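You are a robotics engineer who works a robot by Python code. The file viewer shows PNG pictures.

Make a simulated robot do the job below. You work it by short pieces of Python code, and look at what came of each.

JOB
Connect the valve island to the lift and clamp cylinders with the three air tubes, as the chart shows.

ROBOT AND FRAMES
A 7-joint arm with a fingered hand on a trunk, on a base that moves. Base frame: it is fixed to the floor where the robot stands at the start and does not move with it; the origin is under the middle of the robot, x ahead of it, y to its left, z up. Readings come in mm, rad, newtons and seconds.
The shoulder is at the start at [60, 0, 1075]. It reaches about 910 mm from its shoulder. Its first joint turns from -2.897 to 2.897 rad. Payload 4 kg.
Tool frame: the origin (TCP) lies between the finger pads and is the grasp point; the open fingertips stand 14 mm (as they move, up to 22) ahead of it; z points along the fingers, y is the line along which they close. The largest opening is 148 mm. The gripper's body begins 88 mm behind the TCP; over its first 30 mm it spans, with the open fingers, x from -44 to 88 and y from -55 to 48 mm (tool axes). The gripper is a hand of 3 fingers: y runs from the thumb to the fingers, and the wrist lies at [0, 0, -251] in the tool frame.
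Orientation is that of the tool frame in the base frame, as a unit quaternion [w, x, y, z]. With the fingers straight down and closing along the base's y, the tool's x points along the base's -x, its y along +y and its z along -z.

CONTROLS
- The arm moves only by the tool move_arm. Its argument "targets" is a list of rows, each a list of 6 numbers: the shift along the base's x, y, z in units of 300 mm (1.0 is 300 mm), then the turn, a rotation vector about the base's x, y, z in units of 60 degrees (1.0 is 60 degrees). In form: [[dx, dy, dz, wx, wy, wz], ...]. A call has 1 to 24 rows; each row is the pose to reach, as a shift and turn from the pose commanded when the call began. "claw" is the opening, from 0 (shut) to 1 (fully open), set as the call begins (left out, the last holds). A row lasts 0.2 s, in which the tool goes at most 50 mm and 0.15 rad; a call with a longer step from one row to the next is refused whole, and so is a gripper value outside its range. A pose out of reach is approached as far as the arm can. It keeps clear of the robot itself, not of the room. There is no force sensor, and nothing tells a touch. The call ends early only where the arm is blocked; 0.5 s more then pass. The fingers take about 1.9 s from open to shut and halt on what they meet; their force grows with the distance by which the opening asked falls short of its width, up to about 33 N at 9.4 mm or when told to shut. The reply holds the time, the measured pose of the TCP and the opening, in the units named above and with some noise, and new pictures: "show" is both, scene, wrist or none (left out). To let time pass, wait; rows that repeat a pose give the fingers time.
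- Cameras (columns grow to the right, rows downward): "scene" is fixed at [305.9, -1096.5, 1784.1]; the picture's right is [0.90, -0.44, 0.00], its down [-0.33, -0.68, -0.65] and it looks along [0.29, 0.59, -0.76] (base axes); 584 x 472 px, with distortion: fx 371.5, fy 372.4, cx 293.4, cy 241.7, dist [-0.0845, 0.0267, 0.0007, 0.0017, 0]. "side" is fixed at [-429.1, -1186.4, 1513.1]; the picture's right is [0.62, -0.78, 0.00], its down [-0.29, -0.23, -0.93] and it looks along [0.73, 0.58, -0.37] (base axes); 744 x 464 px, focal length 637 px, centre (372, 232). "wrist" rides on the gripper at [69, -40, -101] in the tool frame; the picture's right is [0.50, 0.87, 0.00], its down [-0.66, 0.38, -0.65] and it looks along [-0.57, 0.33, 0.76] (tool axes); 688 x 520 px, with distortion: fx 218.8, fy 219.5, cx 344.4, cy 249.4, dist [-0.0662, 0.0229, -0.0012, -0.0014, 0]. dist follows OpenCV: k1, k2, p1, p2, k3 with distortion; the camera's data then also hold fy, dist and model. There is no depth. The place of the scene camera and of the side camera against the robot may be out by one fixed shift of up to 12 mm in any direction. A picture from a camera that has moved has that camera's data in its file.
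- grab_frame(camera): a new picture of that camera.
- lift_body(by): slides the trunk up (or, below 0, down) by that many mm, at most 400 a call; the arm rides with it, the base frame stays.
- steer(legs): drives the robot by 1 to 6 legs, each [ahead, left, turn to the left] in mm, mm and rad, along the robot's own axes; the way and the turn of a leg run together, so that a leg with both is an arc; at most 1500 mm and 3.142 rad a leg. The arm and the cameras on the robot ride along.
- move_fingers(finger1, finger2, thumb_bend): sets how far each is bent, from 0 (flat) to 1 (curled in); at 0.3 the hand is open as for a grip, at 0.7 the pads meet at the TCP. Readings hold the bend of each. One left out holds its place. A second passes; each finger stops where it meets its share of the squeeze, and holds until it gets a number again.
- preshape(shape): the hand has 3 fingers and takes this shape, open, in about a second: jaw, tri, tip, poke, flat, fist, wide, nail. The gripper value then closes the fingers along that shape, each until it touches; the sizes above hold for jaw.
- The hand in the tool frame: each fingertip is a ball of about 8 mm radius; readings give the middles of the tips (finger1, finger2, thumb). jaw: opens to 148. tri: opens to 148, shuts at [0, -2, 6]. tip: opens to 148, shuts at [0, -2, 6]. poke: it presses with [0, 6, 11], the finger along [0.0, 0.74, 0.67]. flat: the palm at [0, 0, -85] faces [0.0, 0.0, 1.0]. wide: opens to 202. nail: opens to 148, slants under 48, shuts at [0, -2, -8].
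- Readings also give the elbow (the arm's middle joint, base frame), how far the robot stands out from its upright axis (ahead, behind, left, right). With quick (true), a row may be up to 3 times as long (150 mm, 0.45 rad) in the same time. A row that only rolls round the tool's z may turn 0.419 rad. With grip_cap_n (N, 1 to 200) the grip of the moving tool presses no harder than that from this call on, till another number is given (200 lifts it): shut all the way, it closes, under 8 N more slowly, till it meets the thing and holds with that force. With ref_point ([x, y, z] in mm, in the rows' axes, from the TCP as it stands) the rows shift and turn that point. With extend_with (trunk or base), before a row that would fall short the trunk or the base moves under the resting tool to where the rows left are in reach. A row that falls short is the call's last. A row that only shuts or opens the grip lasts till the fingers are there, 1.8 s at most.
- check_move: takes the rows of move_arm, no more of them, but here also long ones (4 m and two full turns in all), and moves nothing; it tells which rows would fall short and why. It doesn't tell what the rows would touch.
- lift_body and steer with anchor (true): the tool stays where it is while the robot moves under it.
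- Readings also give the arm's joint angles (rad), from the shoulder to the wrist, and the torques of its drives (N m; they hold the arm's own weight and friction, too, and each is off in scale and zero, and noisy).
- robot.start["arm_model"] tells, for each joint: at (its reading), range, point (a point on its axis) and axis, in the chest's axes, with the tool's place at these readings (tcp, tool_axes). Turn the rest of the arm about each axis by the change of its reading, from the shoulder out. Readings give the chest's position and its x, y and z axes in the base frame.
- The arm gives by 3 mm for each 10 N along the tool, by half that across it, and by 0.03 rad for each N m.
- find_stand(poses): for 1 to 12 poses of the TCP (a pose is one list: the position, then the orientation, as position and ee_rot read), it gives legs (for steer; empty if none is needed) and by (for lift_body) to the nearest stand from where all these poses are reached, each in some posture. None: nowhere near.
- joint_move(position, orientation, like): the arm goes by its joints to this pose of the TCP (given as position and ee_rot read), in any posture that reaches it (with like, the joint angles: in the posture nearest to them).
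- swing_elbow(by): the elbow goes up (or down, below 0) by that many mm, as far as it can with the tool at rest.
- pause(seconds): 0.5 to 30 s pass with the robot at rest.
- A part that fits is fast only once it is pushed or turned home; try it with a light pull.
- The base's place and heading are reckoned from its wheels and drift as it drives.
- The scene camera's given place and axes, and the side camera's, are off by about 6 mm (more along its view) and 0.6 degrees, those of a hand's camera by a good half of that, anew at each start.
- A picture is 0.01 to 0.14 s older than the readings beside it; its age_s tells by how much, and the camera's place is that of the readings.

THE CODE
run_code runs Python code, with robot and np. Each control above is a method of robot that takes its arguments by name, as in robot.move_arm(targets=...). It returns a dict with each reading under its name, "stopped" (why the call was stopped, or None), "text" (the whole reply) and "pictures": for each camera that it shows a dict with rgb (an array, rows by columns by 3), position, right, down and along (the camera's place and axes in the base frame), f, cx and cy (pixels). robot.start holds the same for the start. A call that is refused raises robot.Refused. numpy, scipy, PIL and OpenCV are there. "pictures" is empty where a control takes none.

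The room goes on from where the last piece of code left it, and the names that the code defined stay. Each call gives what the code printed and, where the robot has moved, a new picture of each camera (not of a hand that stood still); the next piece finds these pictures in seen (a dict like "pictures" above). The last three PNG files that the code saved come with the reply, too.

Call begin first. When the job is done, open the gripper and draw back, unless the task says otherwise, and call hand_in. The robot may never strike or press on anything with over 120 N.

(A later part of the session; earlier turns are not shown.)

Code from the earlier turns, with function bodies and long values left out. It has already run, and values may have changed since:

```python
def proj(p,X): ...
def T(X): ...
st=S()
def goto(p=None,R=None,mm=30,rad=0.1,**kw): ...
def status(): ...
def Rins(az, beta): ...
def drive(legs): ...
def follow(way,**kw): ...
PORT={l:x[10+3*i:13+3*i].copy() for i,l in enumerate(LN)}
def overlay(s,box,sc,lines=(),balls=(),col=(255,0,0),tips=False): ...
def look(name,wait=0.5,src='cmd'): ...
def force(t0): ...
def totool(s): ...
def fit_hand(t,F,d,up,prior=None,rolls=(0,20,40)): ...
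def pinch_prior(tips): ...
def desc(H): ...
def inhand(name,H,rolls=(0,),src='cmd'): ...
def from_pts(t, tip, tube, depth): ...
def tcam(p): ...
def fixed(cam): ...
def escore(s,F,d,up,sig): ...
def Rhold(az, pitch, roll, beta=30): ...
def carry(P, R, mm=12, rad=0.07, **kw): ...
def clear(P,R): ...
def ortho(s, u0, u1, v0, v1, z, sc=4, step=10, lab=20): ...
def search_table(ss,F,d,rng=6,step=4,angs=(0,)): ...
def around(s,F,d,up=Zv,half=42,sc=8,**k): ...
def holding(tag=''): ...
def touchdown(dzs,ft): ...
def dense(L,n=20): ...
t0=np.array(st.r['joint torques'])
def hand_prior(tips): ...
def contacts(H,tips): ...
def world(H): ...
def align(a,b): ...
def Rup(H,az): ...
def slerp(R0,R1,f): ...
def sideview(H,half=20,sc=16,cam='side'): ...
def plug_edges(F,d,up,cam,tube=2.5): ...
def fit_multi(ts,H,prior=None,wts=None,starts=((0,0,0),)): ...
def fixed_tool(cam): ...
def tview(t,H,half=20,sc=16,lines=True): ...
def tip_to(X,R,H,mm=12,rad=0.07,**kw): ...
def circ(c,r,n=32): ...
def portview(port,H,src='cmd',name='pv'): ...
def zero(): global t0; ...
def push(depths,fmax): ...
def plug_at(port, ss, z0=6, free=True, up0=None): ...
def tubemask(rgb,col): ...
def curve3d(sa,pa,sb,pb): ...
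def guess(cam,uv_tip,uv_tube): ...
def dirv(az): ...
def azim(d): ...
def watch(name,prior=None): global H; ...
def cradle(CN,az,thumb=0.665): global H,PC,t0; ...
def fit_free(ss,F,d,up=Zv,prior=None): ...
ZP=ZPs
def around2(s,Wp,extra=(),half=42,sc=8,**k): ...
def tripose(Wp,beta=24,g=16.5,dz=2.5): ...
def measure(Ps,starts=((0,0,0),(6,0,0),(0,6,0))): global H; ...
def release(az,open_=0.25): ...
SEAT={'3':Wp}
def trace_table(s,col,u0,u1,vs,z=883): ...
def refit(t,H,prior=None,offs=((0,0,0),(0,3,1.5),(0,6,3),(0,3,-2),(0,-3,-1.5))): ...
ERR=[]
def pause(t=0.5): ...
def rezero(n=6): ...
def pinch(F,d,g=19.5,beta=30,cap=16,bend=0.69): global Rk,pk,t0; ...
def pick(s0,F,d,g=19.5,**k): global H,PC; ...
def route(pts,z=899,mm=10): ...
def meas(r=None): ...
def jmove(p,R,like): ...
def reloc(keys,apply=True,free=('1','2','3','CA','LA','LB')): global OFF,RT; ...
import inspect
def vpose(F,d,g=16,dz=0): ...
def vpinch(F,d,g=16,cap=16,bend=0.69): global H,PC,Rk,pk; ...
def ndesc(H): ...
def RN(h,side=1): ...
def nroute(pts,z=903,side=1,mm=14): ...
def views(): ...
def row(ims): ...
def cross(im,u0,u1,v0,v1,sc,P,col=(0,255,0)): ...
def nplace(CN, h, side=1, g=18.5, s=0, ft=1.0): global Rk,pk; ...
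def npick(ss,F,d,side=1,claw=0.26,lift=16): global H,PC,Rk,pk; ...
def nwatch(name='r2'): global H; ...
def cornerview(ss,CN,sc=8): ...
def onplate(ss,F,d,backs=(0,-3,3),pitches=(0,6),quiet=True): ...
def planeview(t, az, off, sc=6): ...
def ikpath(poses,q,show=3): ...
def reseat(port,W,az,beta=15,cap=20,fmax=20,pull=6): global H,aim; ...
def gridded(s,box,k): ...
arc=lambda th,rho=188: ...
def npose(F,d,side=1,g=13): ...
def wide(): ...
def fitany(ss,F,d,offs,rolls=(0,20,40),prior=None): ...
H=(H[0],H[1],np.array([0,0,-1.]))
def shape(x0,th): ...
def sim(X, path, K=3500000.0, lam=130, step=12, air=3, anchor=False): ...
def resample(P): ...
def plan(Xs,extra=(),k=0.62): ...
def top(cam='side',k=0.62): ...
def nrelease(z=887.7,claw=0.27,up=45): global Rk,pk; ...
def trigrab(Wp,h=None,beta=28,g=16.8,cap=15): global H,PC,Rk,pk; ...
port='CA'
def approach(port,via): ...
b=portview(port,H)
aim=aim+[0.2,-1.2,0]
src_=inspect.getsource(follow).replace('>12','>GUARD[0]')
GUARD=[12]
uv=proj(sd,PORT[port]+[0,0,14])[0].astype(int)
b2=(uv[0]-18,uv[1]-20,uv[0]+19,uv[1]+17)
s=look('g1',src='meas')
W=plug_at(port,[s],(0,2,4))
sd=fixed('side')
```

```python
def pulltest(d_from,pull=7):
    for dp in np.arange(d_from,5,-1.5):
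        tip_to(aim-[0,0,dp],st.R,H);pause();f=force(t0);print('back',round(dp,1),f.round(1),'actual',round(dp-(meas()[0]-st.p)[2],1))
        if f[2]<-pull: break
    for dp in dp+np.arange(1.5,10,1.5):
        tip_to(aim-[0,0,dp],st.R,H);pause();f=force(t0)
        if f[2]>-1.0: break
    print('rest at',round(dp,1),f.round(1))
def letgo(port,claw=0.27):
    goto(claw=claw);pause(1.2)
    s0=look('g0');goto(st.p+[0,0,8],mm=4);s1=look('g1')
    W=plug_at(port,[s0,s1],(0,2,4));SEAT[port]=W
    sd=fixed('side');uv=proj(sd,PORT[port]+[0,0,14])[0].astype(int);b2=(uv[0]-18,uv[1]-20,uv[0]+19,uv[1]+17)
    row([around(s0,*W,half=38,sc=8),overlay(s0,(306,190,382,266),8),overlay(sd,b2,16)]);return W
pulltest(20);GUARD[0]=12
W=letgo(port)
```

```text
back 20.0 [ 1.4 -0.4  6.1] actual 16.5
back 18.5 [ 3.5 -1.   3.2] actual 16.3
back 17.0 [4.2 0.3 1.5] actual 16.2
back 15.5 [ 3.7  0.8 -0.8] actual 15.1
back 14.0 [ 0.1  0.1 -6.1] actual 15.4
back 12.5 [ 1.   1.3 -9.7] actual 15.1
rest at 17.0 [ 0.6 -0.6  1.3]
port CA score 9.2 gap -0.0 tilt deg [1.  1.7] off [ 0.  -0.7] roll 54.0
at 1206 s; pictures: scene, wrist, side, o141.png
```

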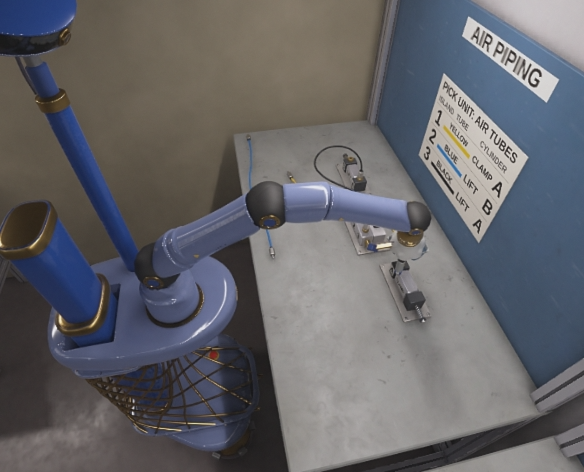

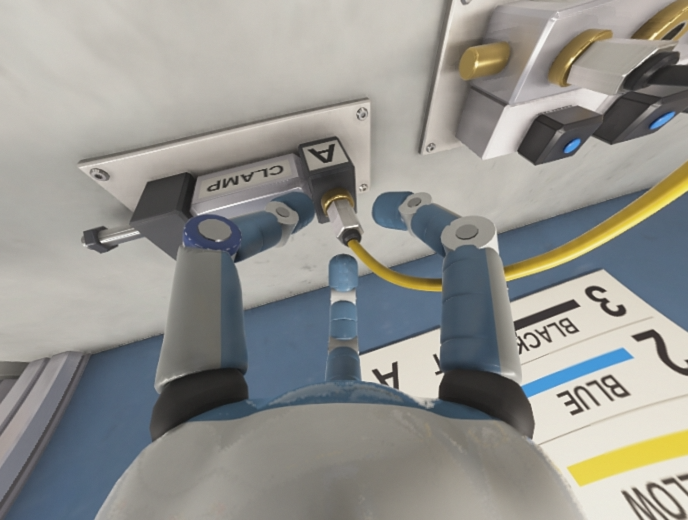

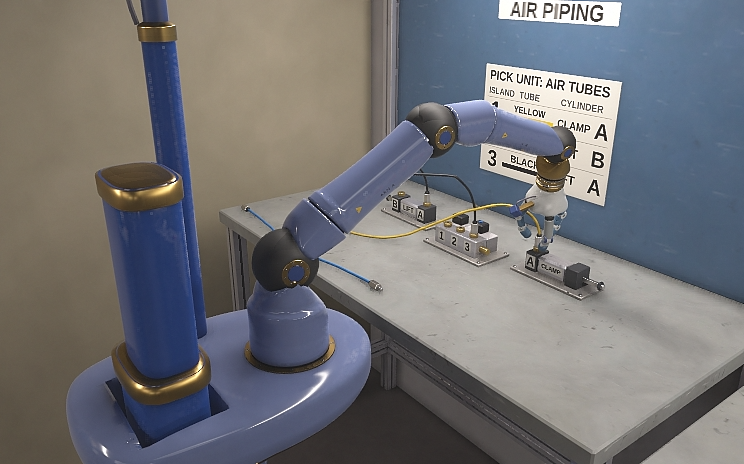

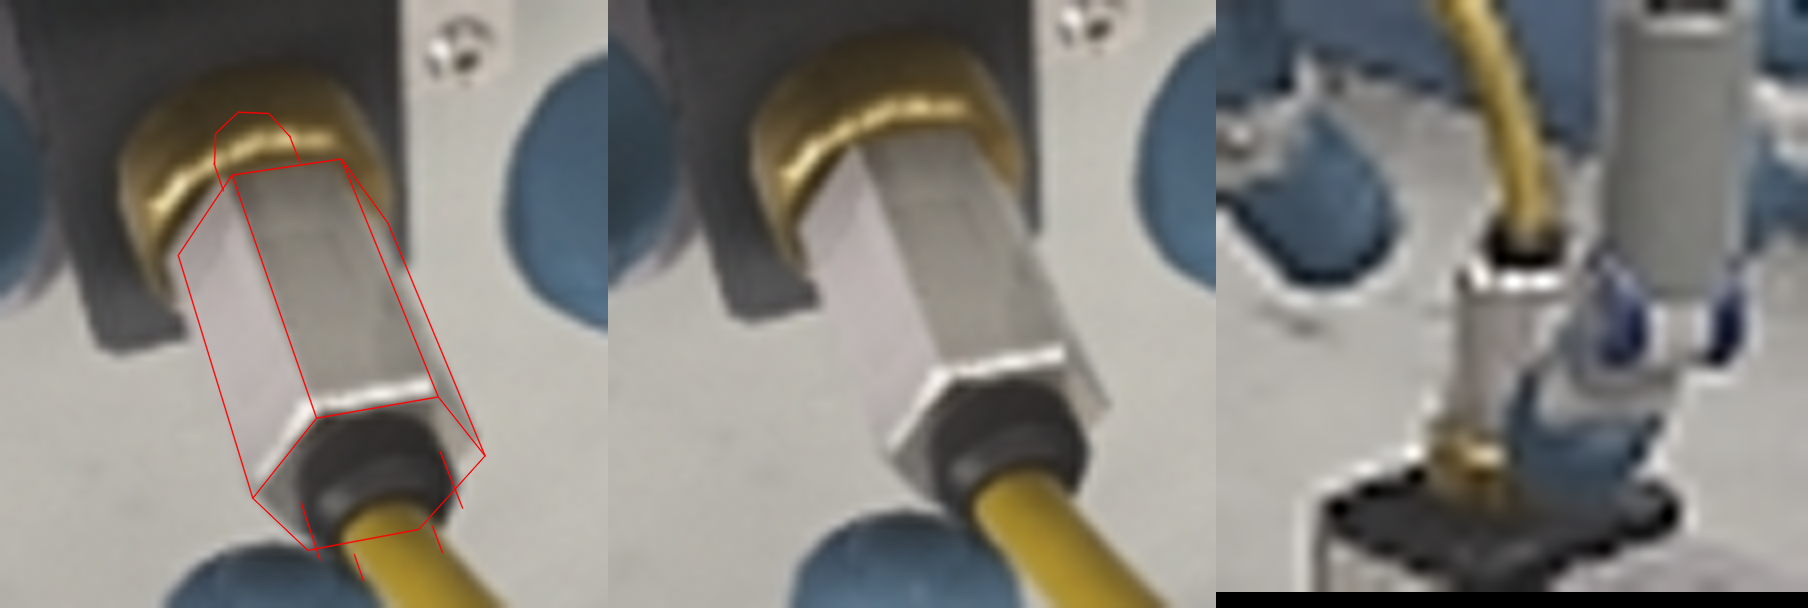

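```python
def withdraw(az):
    goto(st.p+[0,0,8]+dirv(az)*3,mm=7);goto(st.p+[0,0,8]+dirv(az)*22,mm=10);goto(st.p+[0,0,12]+dirv(az)*45,mm=15)
withdraw(233)
goto([850,-480,1020],Rins(220,12),mm=25);goto([720,-470,1030],Rins(200,5),mm=30)
row(wide())
drive([[0,225,0]]);print(T(st.r['chest position']).round(1))
st.r=robot.preshape(shape='nail');goto(claw=0.3)
row([top('side'),top('scene')])
```

```text
None [252.1, -232.7, -0.265]
[ 301.4 -160.4 1078. ]
at 1217 s; pictures: scene, wrist, side, o142.png, o143.png
```

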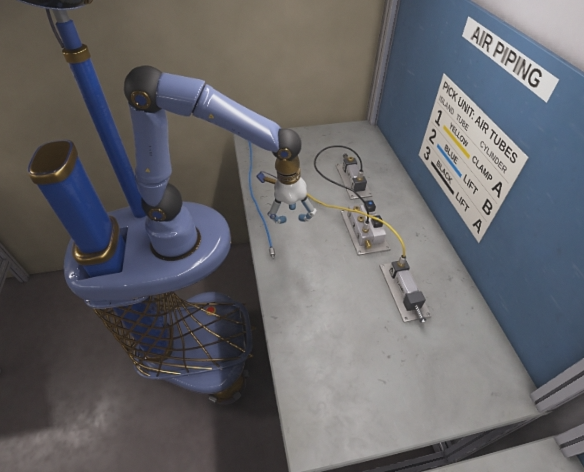

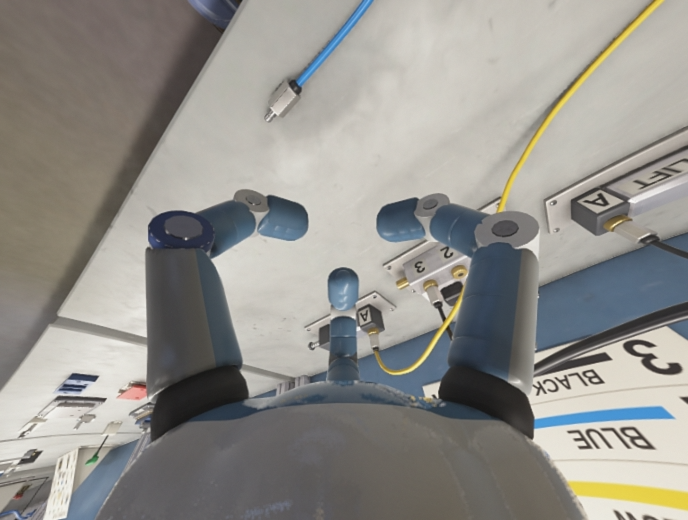

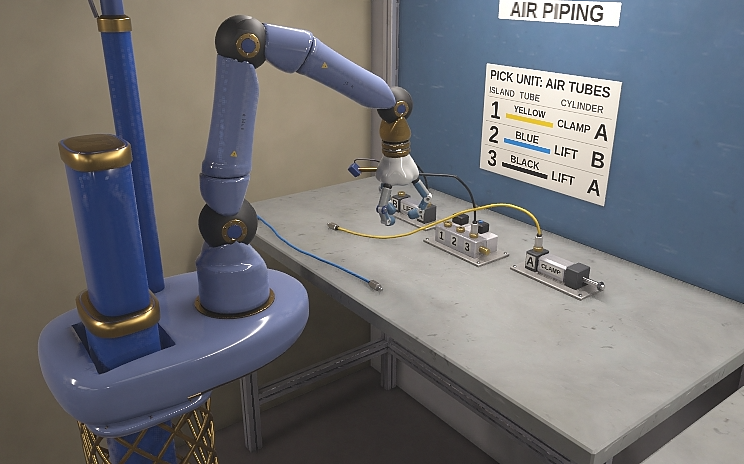

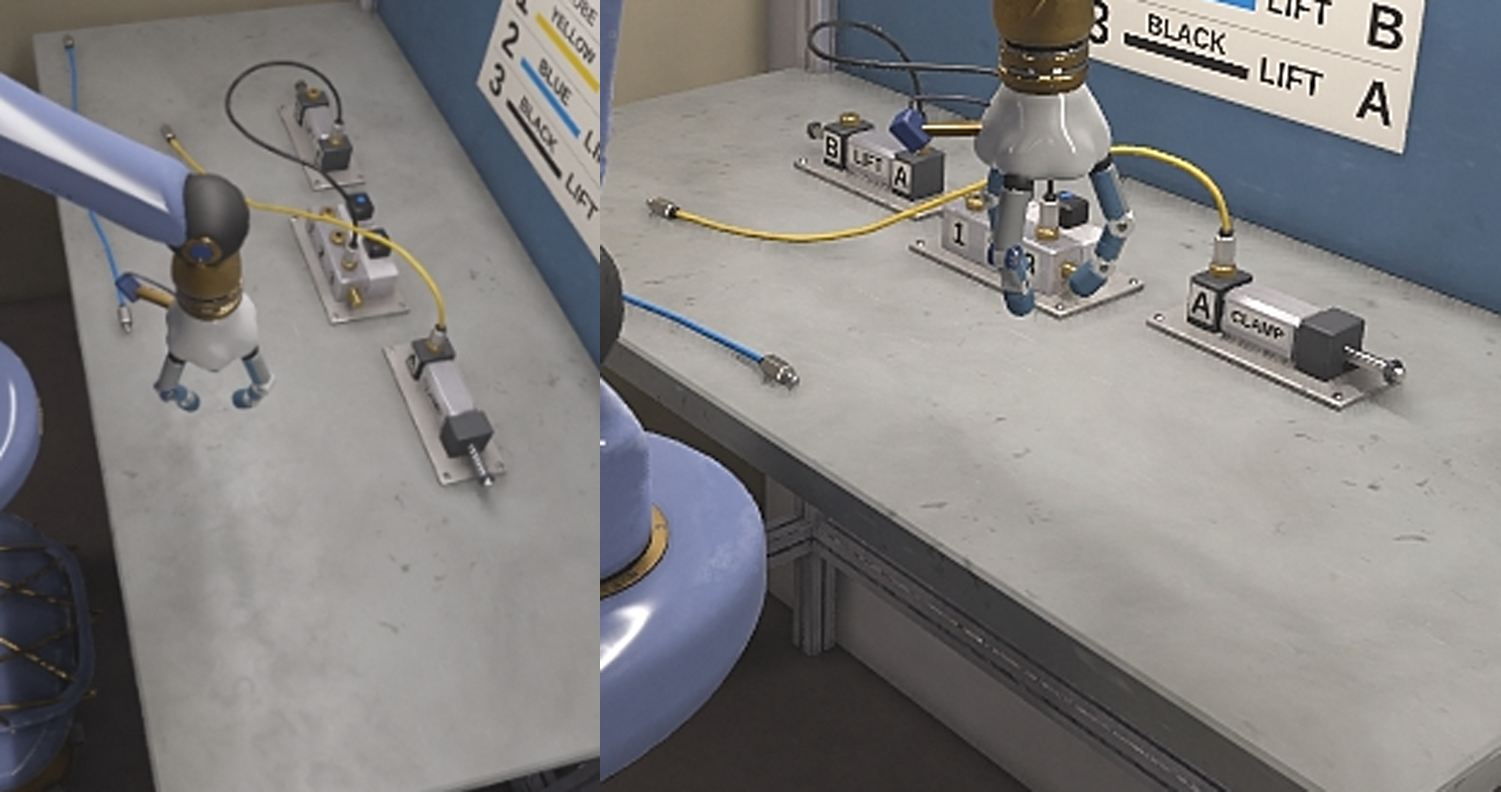

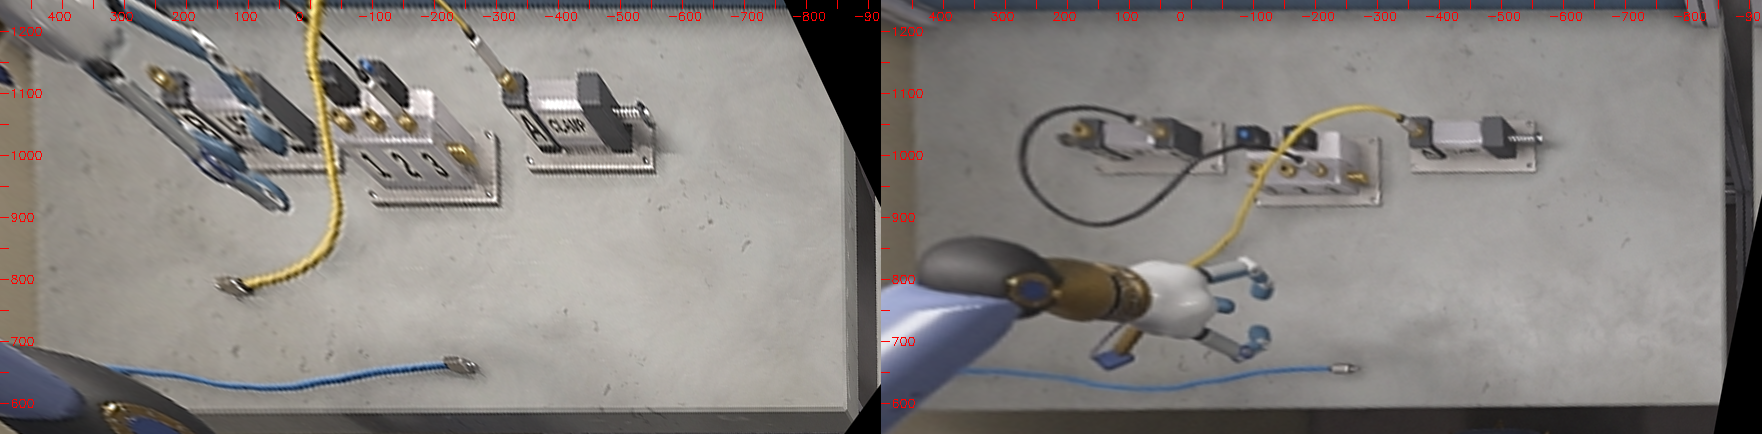

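```python
jmove([720,-100,1000],Rins(190,5),[-0.2,0.2,0,2.0,0,0.9,0]);
goto([730,130,990],Rins(185,10),mm=35);pause();pause();pause();rezero(3)
goto([965,135,990],Rins(170,28),mm=30);look('l3')
goto([985,110,995],Rins(200,28),mm=25);look('l4')
goto([990,100,990],Rins(165,28),mm=25);look('l5')
x=reloc(['l3','l4','l5'],apply=True,free=('LB',))
goto([880,130,985],Rins(185,10),mm=25)
goto([785,100,935],Rins(190,0),mm=30);s0=look('y0')
F,d=search_table([s0],np.array([780,122,ZP]),dirv(100),rng=12,angs=(-10,0,10))
row([ortho(s0,720,840,40,160,887.7,5),around(s0,F,d,half=40,sc=7)]);print(np.round(ERR[-4:],2))
```

```text
rezero [ 1.36 -0.37 -1.    0.14 -0.18  0.22]
[('l3', 'LB'), ('l4', 'LB'), ('l5', 'LB')]
shift [-4.5  -4.14  0.2   0.  ] res [-0.4  0.   0.5 -0.1  0.   0.3]
score 10.2 [776.9 119.9 887.7] az 97.7
[[-1.71  1.1   1.73 -0.04  0.18  0.02]
 [-0.6   1.49  0.53 -0.15  0.02 -0.25]
 [-1.72  1.56  1.13  0.06  0.05 -0.19]
 [-0.65  1.23  0.93 -0.39  0.25 -0.01]]
at 1233 s; pictures: scene, wrist, side, o144.png
```

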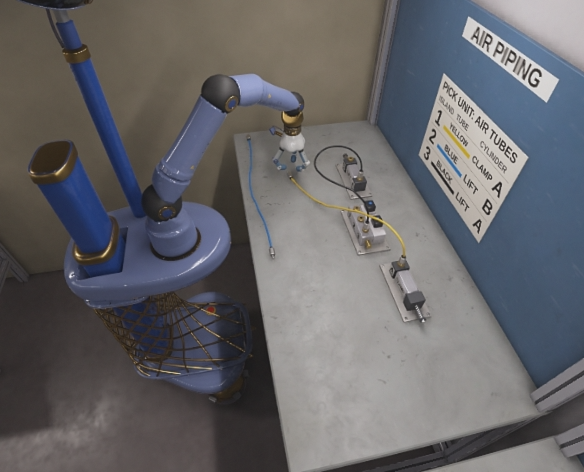

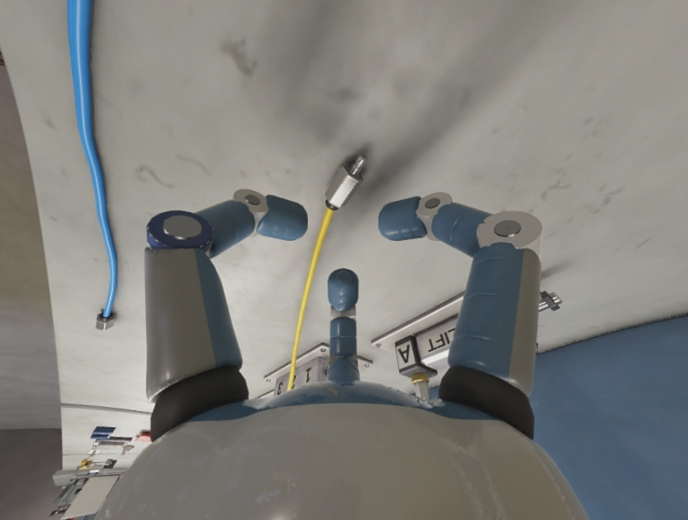

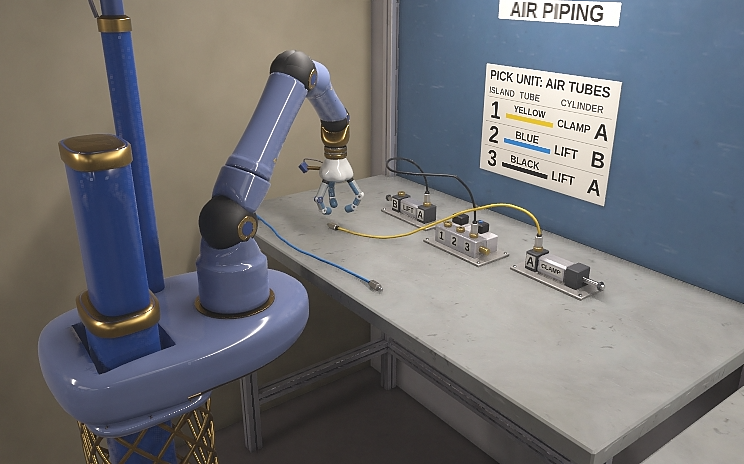

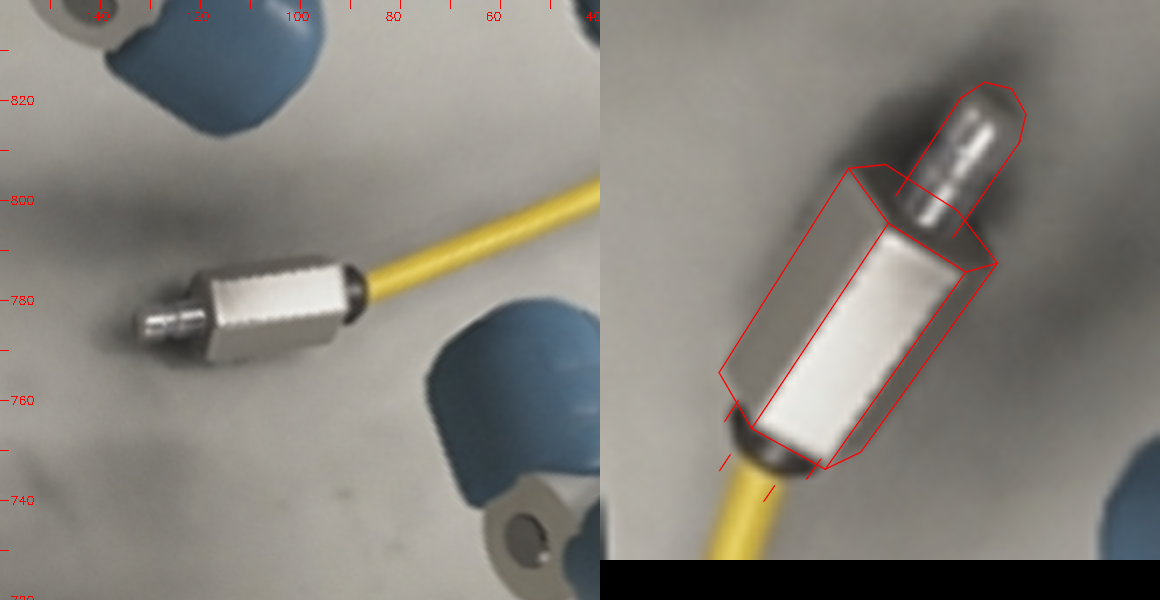

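```python
ims=npick([s0],F,d,side=-1,claw=0.26,lift=14)
ok=nroute([(795,95,70),(830,70,40),(840,30,20)],z=902,side=-1,mm=12);row(wide())
if ok: ok=nroute([(800,-20,15),(775,-70,15)],z=902,side=-1,mm=12)
ims.append(nwatch());row(ims);row(wide())
```

```text
score 10.0 [776.8 120.  887.7] az 96.8
1 [-0.  -0.1 -0.3]; 0 [-0.1  0.   0. ]; -0.5 [-0.   0.1 -0. ]; -1 [-0.1  0.   0. ]; -1.5 [-0.  -0.   0.2]; -2 [ 0.3 -0.1  2.7]; 
[-0.1  0.2  0.2] [[15.7, 9.2, -9.3], [-15.2, 10.6, -8.4], [0.1, -19.9, -9.4]] 23.5
9.3 F [13.4 -7.6 -8.1] d [ 0.989 -0.135 -0.056] up [-0.05  0.08 -1.  ] 23.1 [[15.7, 9.2, -9.3], [-15.7, 8.6, -9.1], [-0.1, -21.2, -9.3]]
(795, 95, 70) 23.1; (830, 70, 40) 23.1; (840, 30, 20) 23.1; 
(800, -20, 15) 23.1; (775, -70, 15) 23.1; 
9.0 F [12.4 -8.1 -7.8] d [ 0.974 -0.171 -0.152] up [-0.12  0.19 -0.97] 23.1 [[14.0, 7.8, -9.2], [-14.4, 9.1, -9.2], [-0.1, -21.2, -9.3]]
at 1255 s; pictures: scene, wrist, side, o145.png, o146.png, o147.png
```

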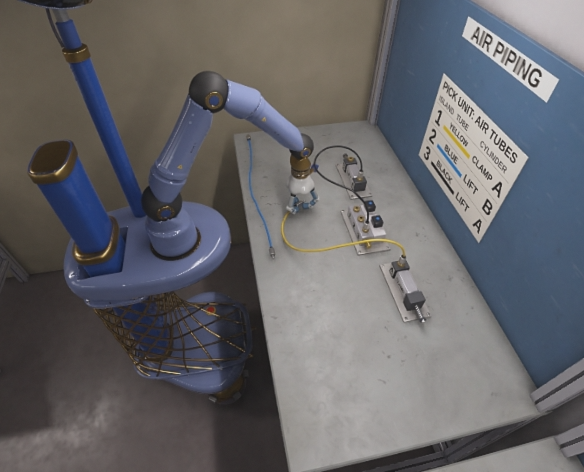

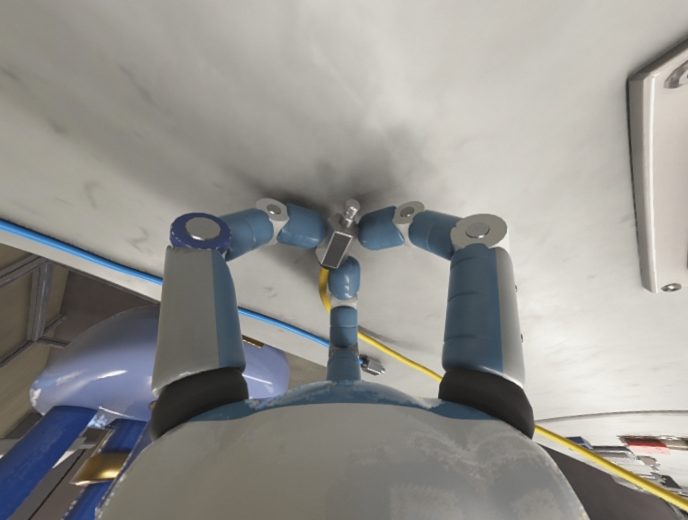

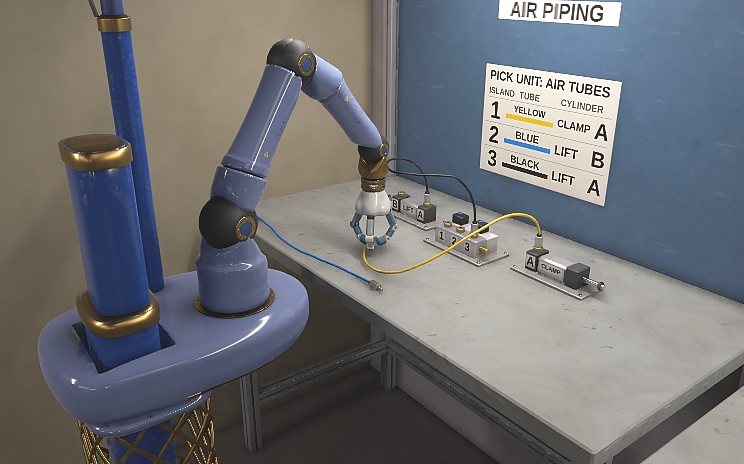

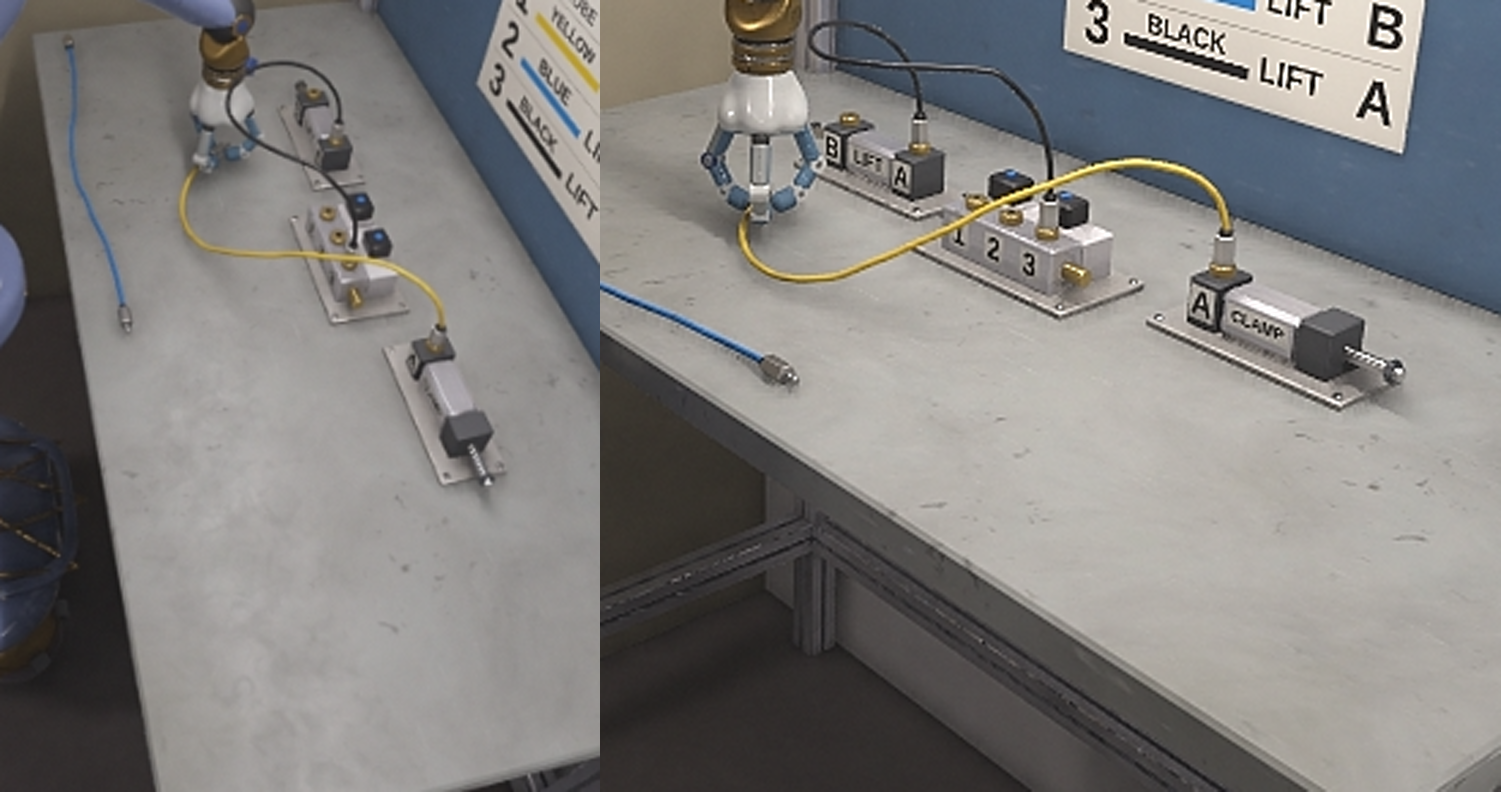

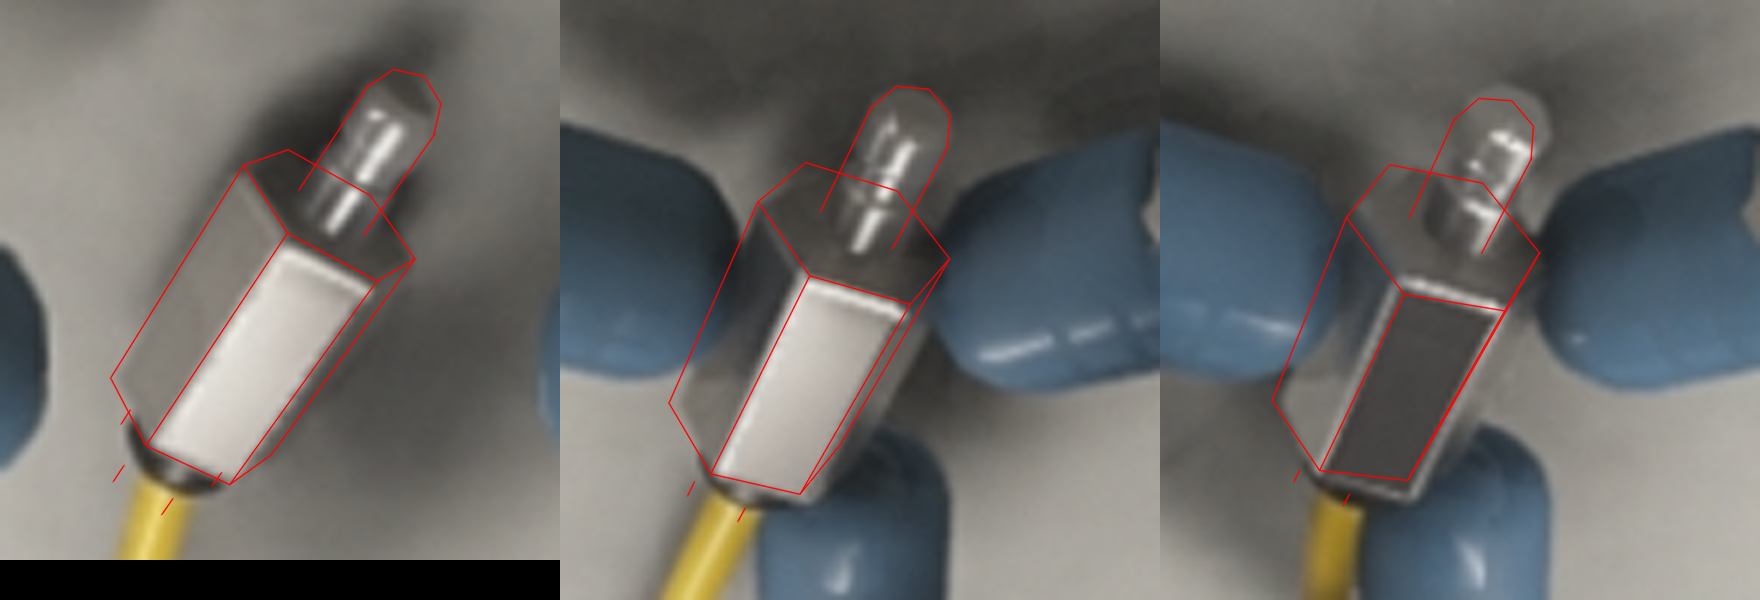

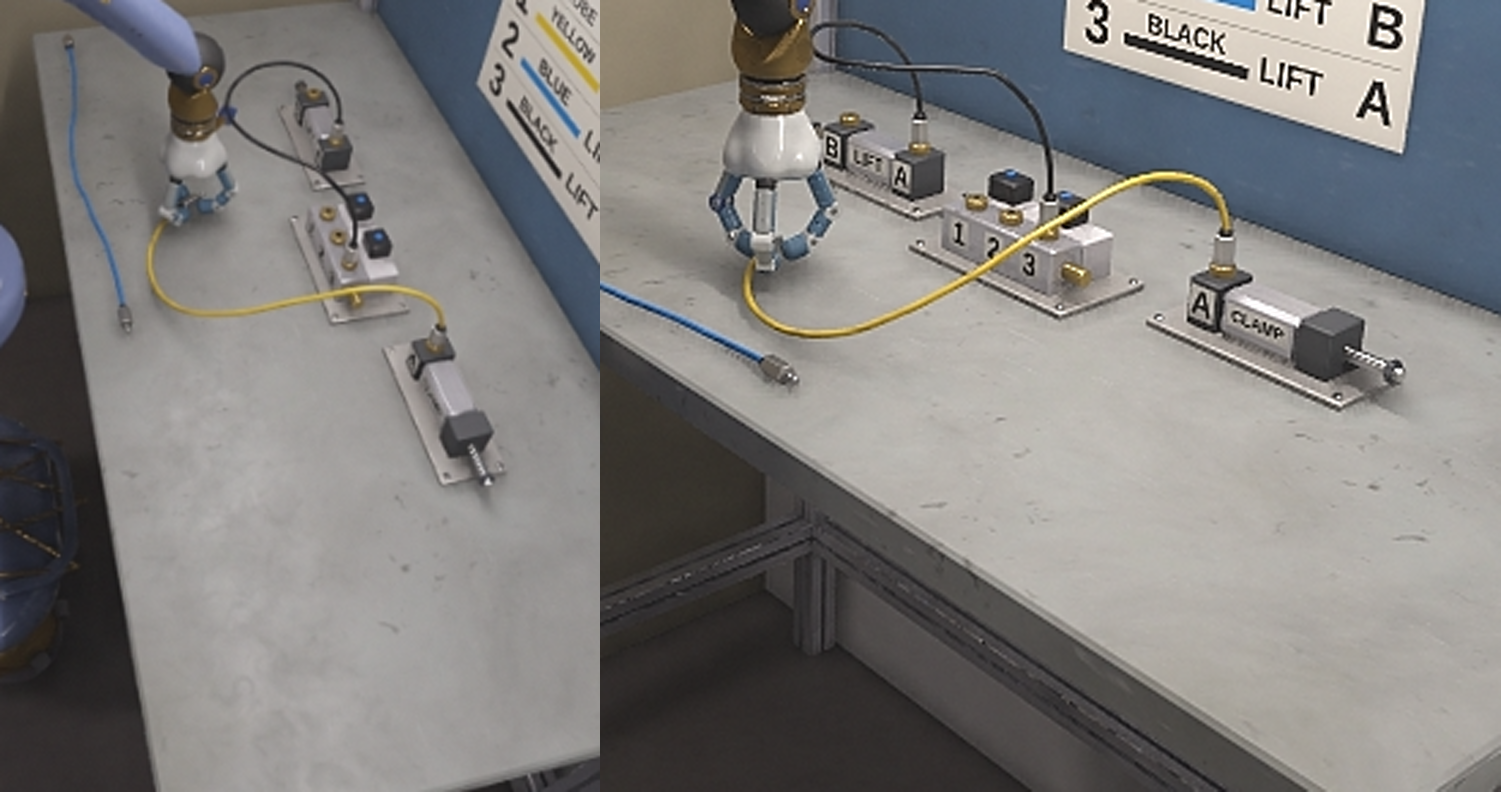

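```python
ok=nroute([(780,-150,25),(800,-240,25)],z=902,side=-1,mm=12);row(wide())
if ok: ok=nroute([(825,-320,20),(835,-375,14),(858,-345,10)],z=902,side=-1,mm=12)
ims=[nwatch()];W0=world(H);print(W0[0].round(1),azim(W0[1]))
if ok: nrelease(up=35)
s0=look('y0');F,d=search_table([s0],np.r_[W0[0][:2],ZP],dirv(azim(W0[1])),rng=12,angs=(-15,-7,0,7,15))
ims+=[around(s0,F,d,half=40,sc=7),ortho(s0,760,980,-420,-260,887.7,3)];row(ims);row(wide())
```

```text
(780, -150, 25) 23.1; (800, -240, 25) 23.3; 
(825, -320, 20) 23.3; (835, -375, 14) 23.3; (858, -345, 10) 23.3; 
7.9 F [12.7 -8.3 -8.6] d [ 0.987 -0.14  -0.075] up [-0.05  0.16 -0.99] 23.3 [[14.0, 7.8, -9.2], [-14.4, 9.1, -9.2], [-0.1, -21.2, -9.3]]
[ 869.8 -338.9  902.6] 18.09170167681182
3 [ 0.1 -0.1 -0.3]; 1.5 [ 0.2 -0.1 -0.3]; 0.5 [ 0.1 -0.1 -0.5]; -0.5 [ 0.  -0.1 -0.2]; -1.5 [-0.  -0.1 -0.1]; -2.5 [ 0.2 -0.2  1.6]; 
score 10.1 [ 863.7 -329.4  887.7] az 50.4
at 1278 s; pictures: scene, wrist, side, o148.png, o149.png, o150.png
```

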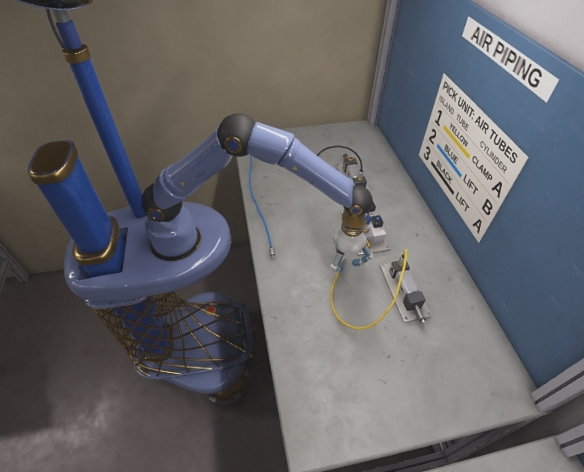

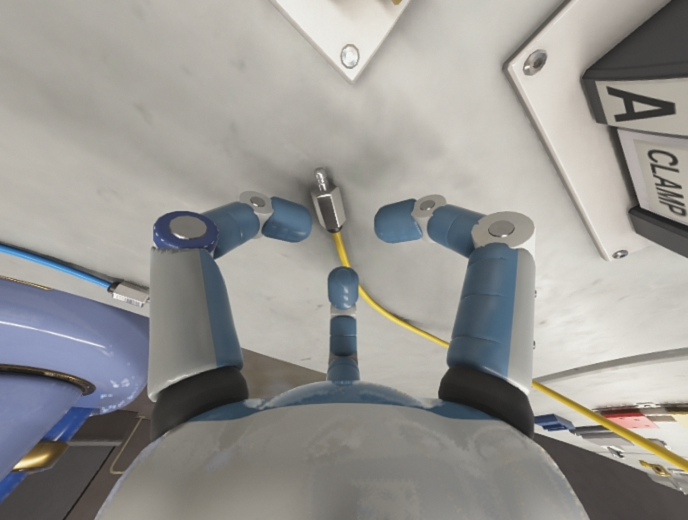

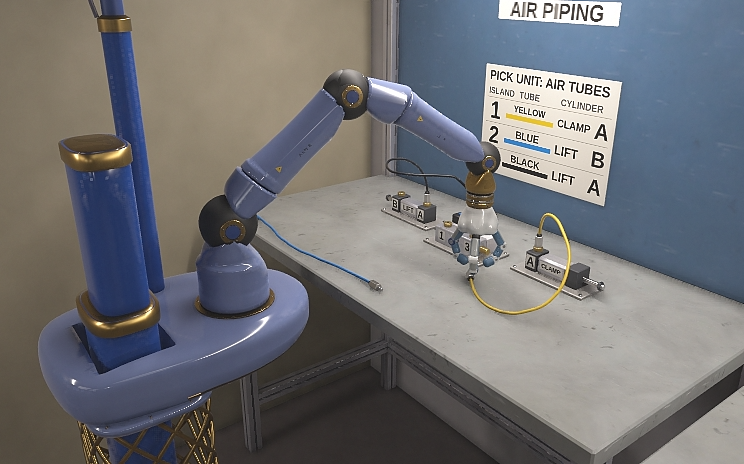

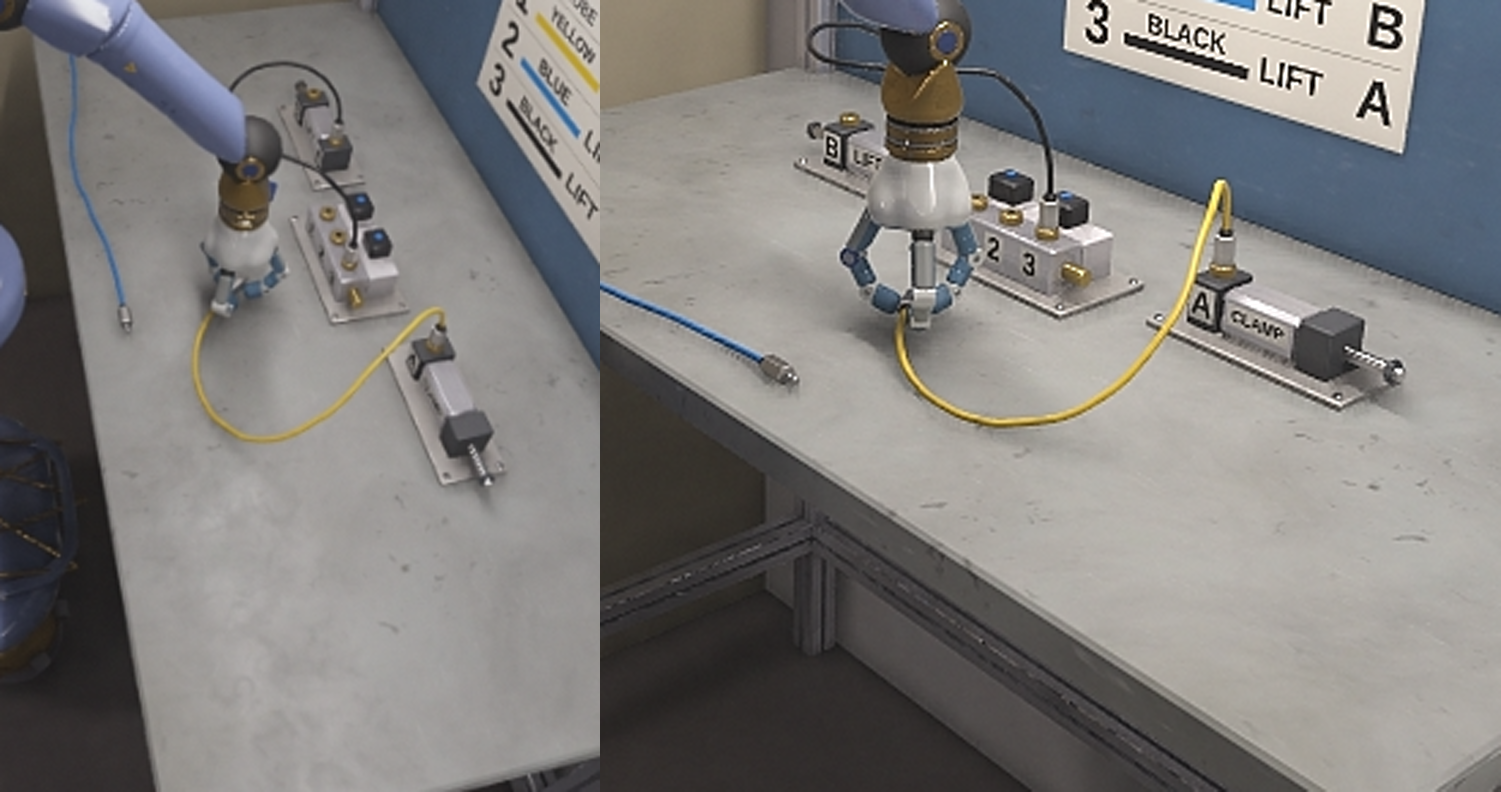

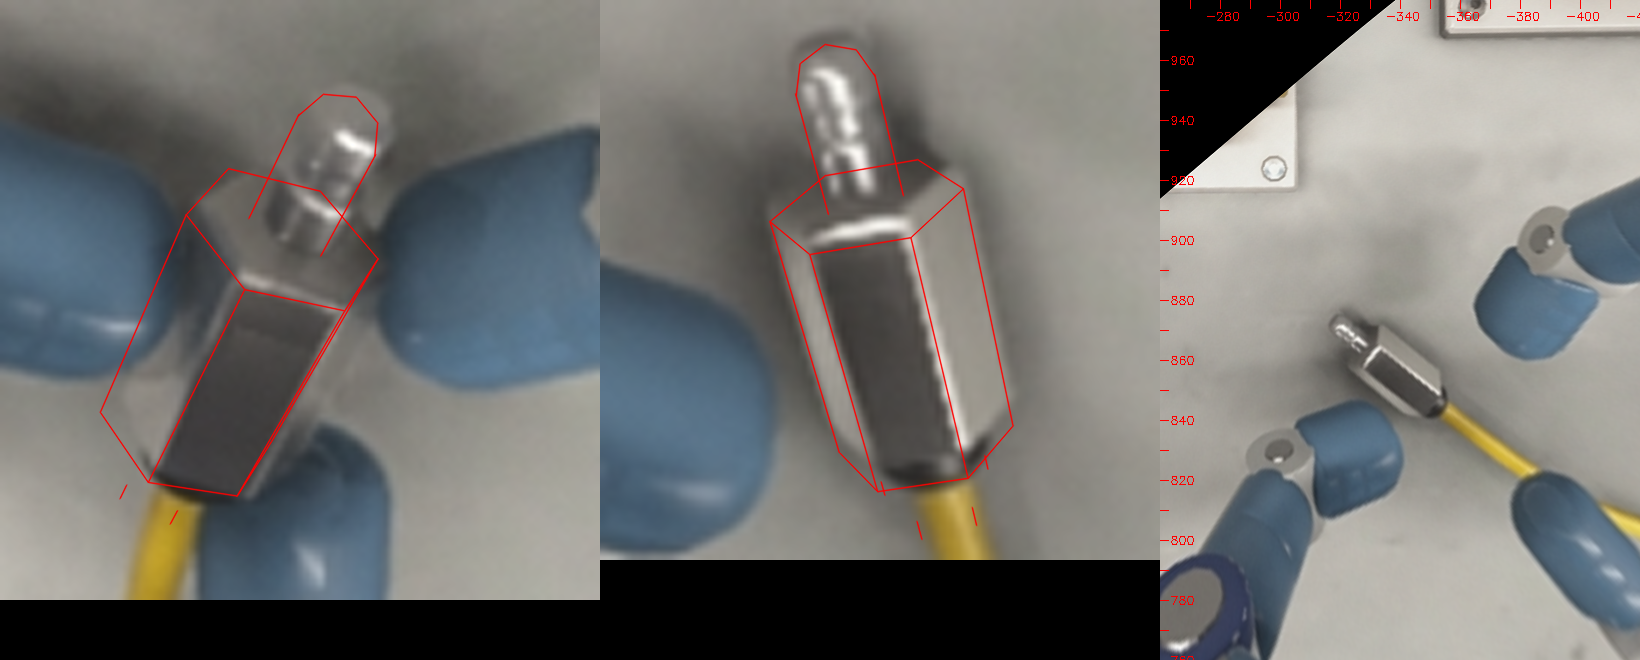

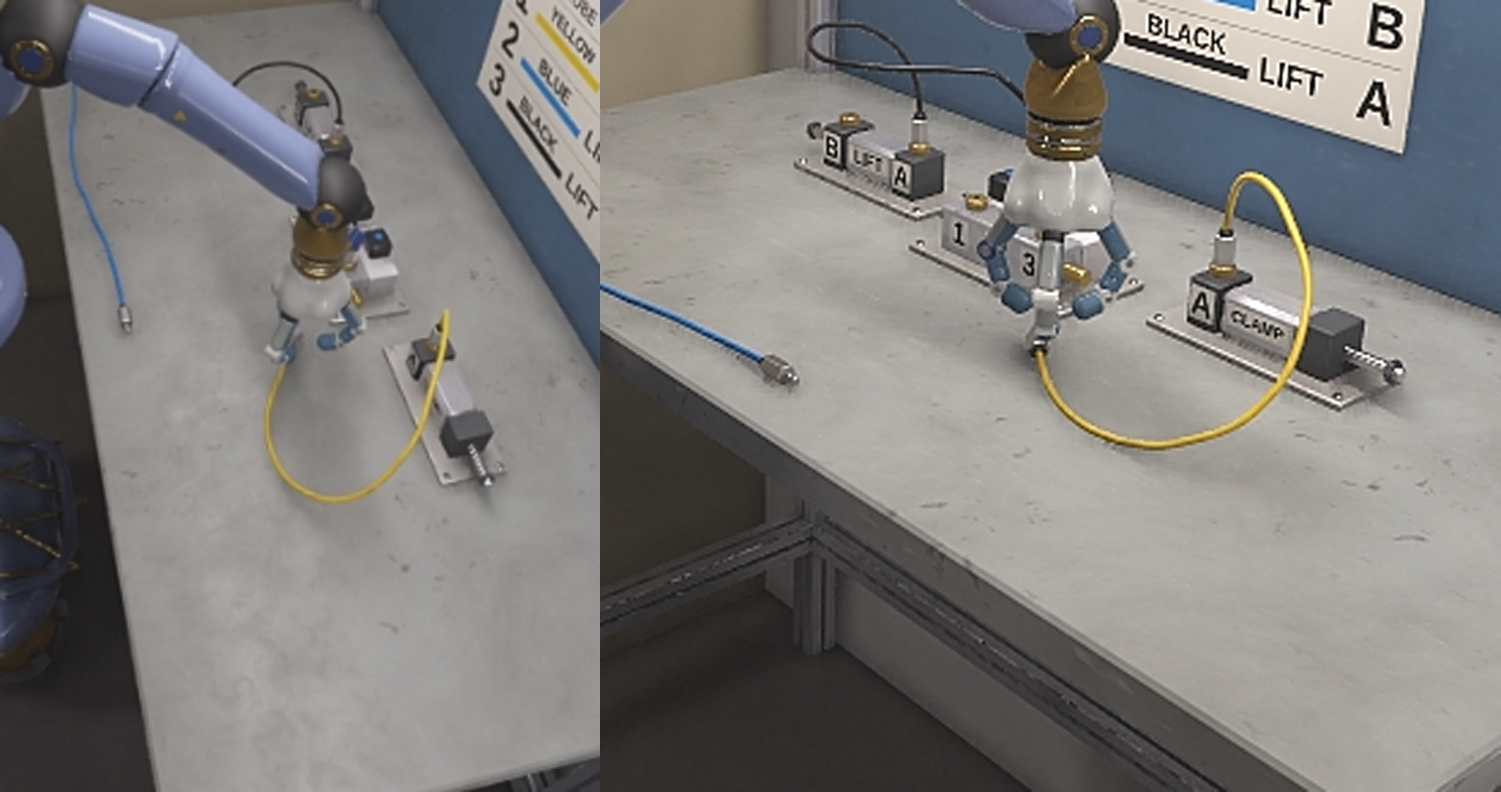

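```python
ims=npick([s0],F,d,side=-1,claw=0.26,lift=14)
ok=nroute([(850,-325,20),(880,-314,12)],z=903,side=-1,mm=10)
s1=look('c1');ims.append(nwatch());row(ims)
CN=np.array([917,-304.7]);row(cornerview([s0,s1],CN)+[ortho(s1,890,985,-340,-250,910,6)]);status()
```

```text
score 10.6 [ 864.7 -327.9  887.7] az 50.6
1 [-0.  -0.  -0.2]; 0 [ 0.  -0.  -0.1]; -0.5 [-0.1  0.   0.2]; -1 [-0.4  0.1  0.6]; -1.5 [-0.   0.1  0.1]; -2 [-0.1  0.   0.5]; -2.5 [-0.3 -0.1  2.9]; 
[-0.3  0.2  1.2] [[15.3, 8.9, -8.9], [-14.4, 9.3, -9.0], [0.0, -20.7, -9.1]] 23.4
7.4 F [13.4 -4.2 -8.5] d [ 0.995 -0.097 -0.027] up [-0.05 -0.26 -0.96] 23.0 [[15.3, 8.9, -8.9], [-14.4, 9.3, -9.0], [0.0, -20.7, -9.1]]
(850, -325, 20) 22.2; (880, -314, 12) 22.2; 
8.0 F [12.9 -8.3 -8.7] d [ 0.972 -0.208 -0.111] up [-0.09  0.09 -0.99] 22.2 [[14.3, 8.3, -9.1], [-14.2, 9.7, -8.8], [0.1, -20.2, -9.1]]
t 1297.8 p [ 879.5 -317.   896. ] err [-1.4  1.3  1. ] rot err deg [ 0.28  0.3  -0.01] 
 q [0.209, 0.756, -0.119, 1.412, 0.101, 0.983, 1.002] elbow [ 615. -220. 1297.] 
 open 22.2 [0.71, 0.71, 0.56] [[14.3, 8.3, -9.1], [-14.2, 9.7, -8.8], [0.1, -20.2, -9.1]]
at 1298 s; pictures: scene, wrist, side, o151.png, o152.png
```

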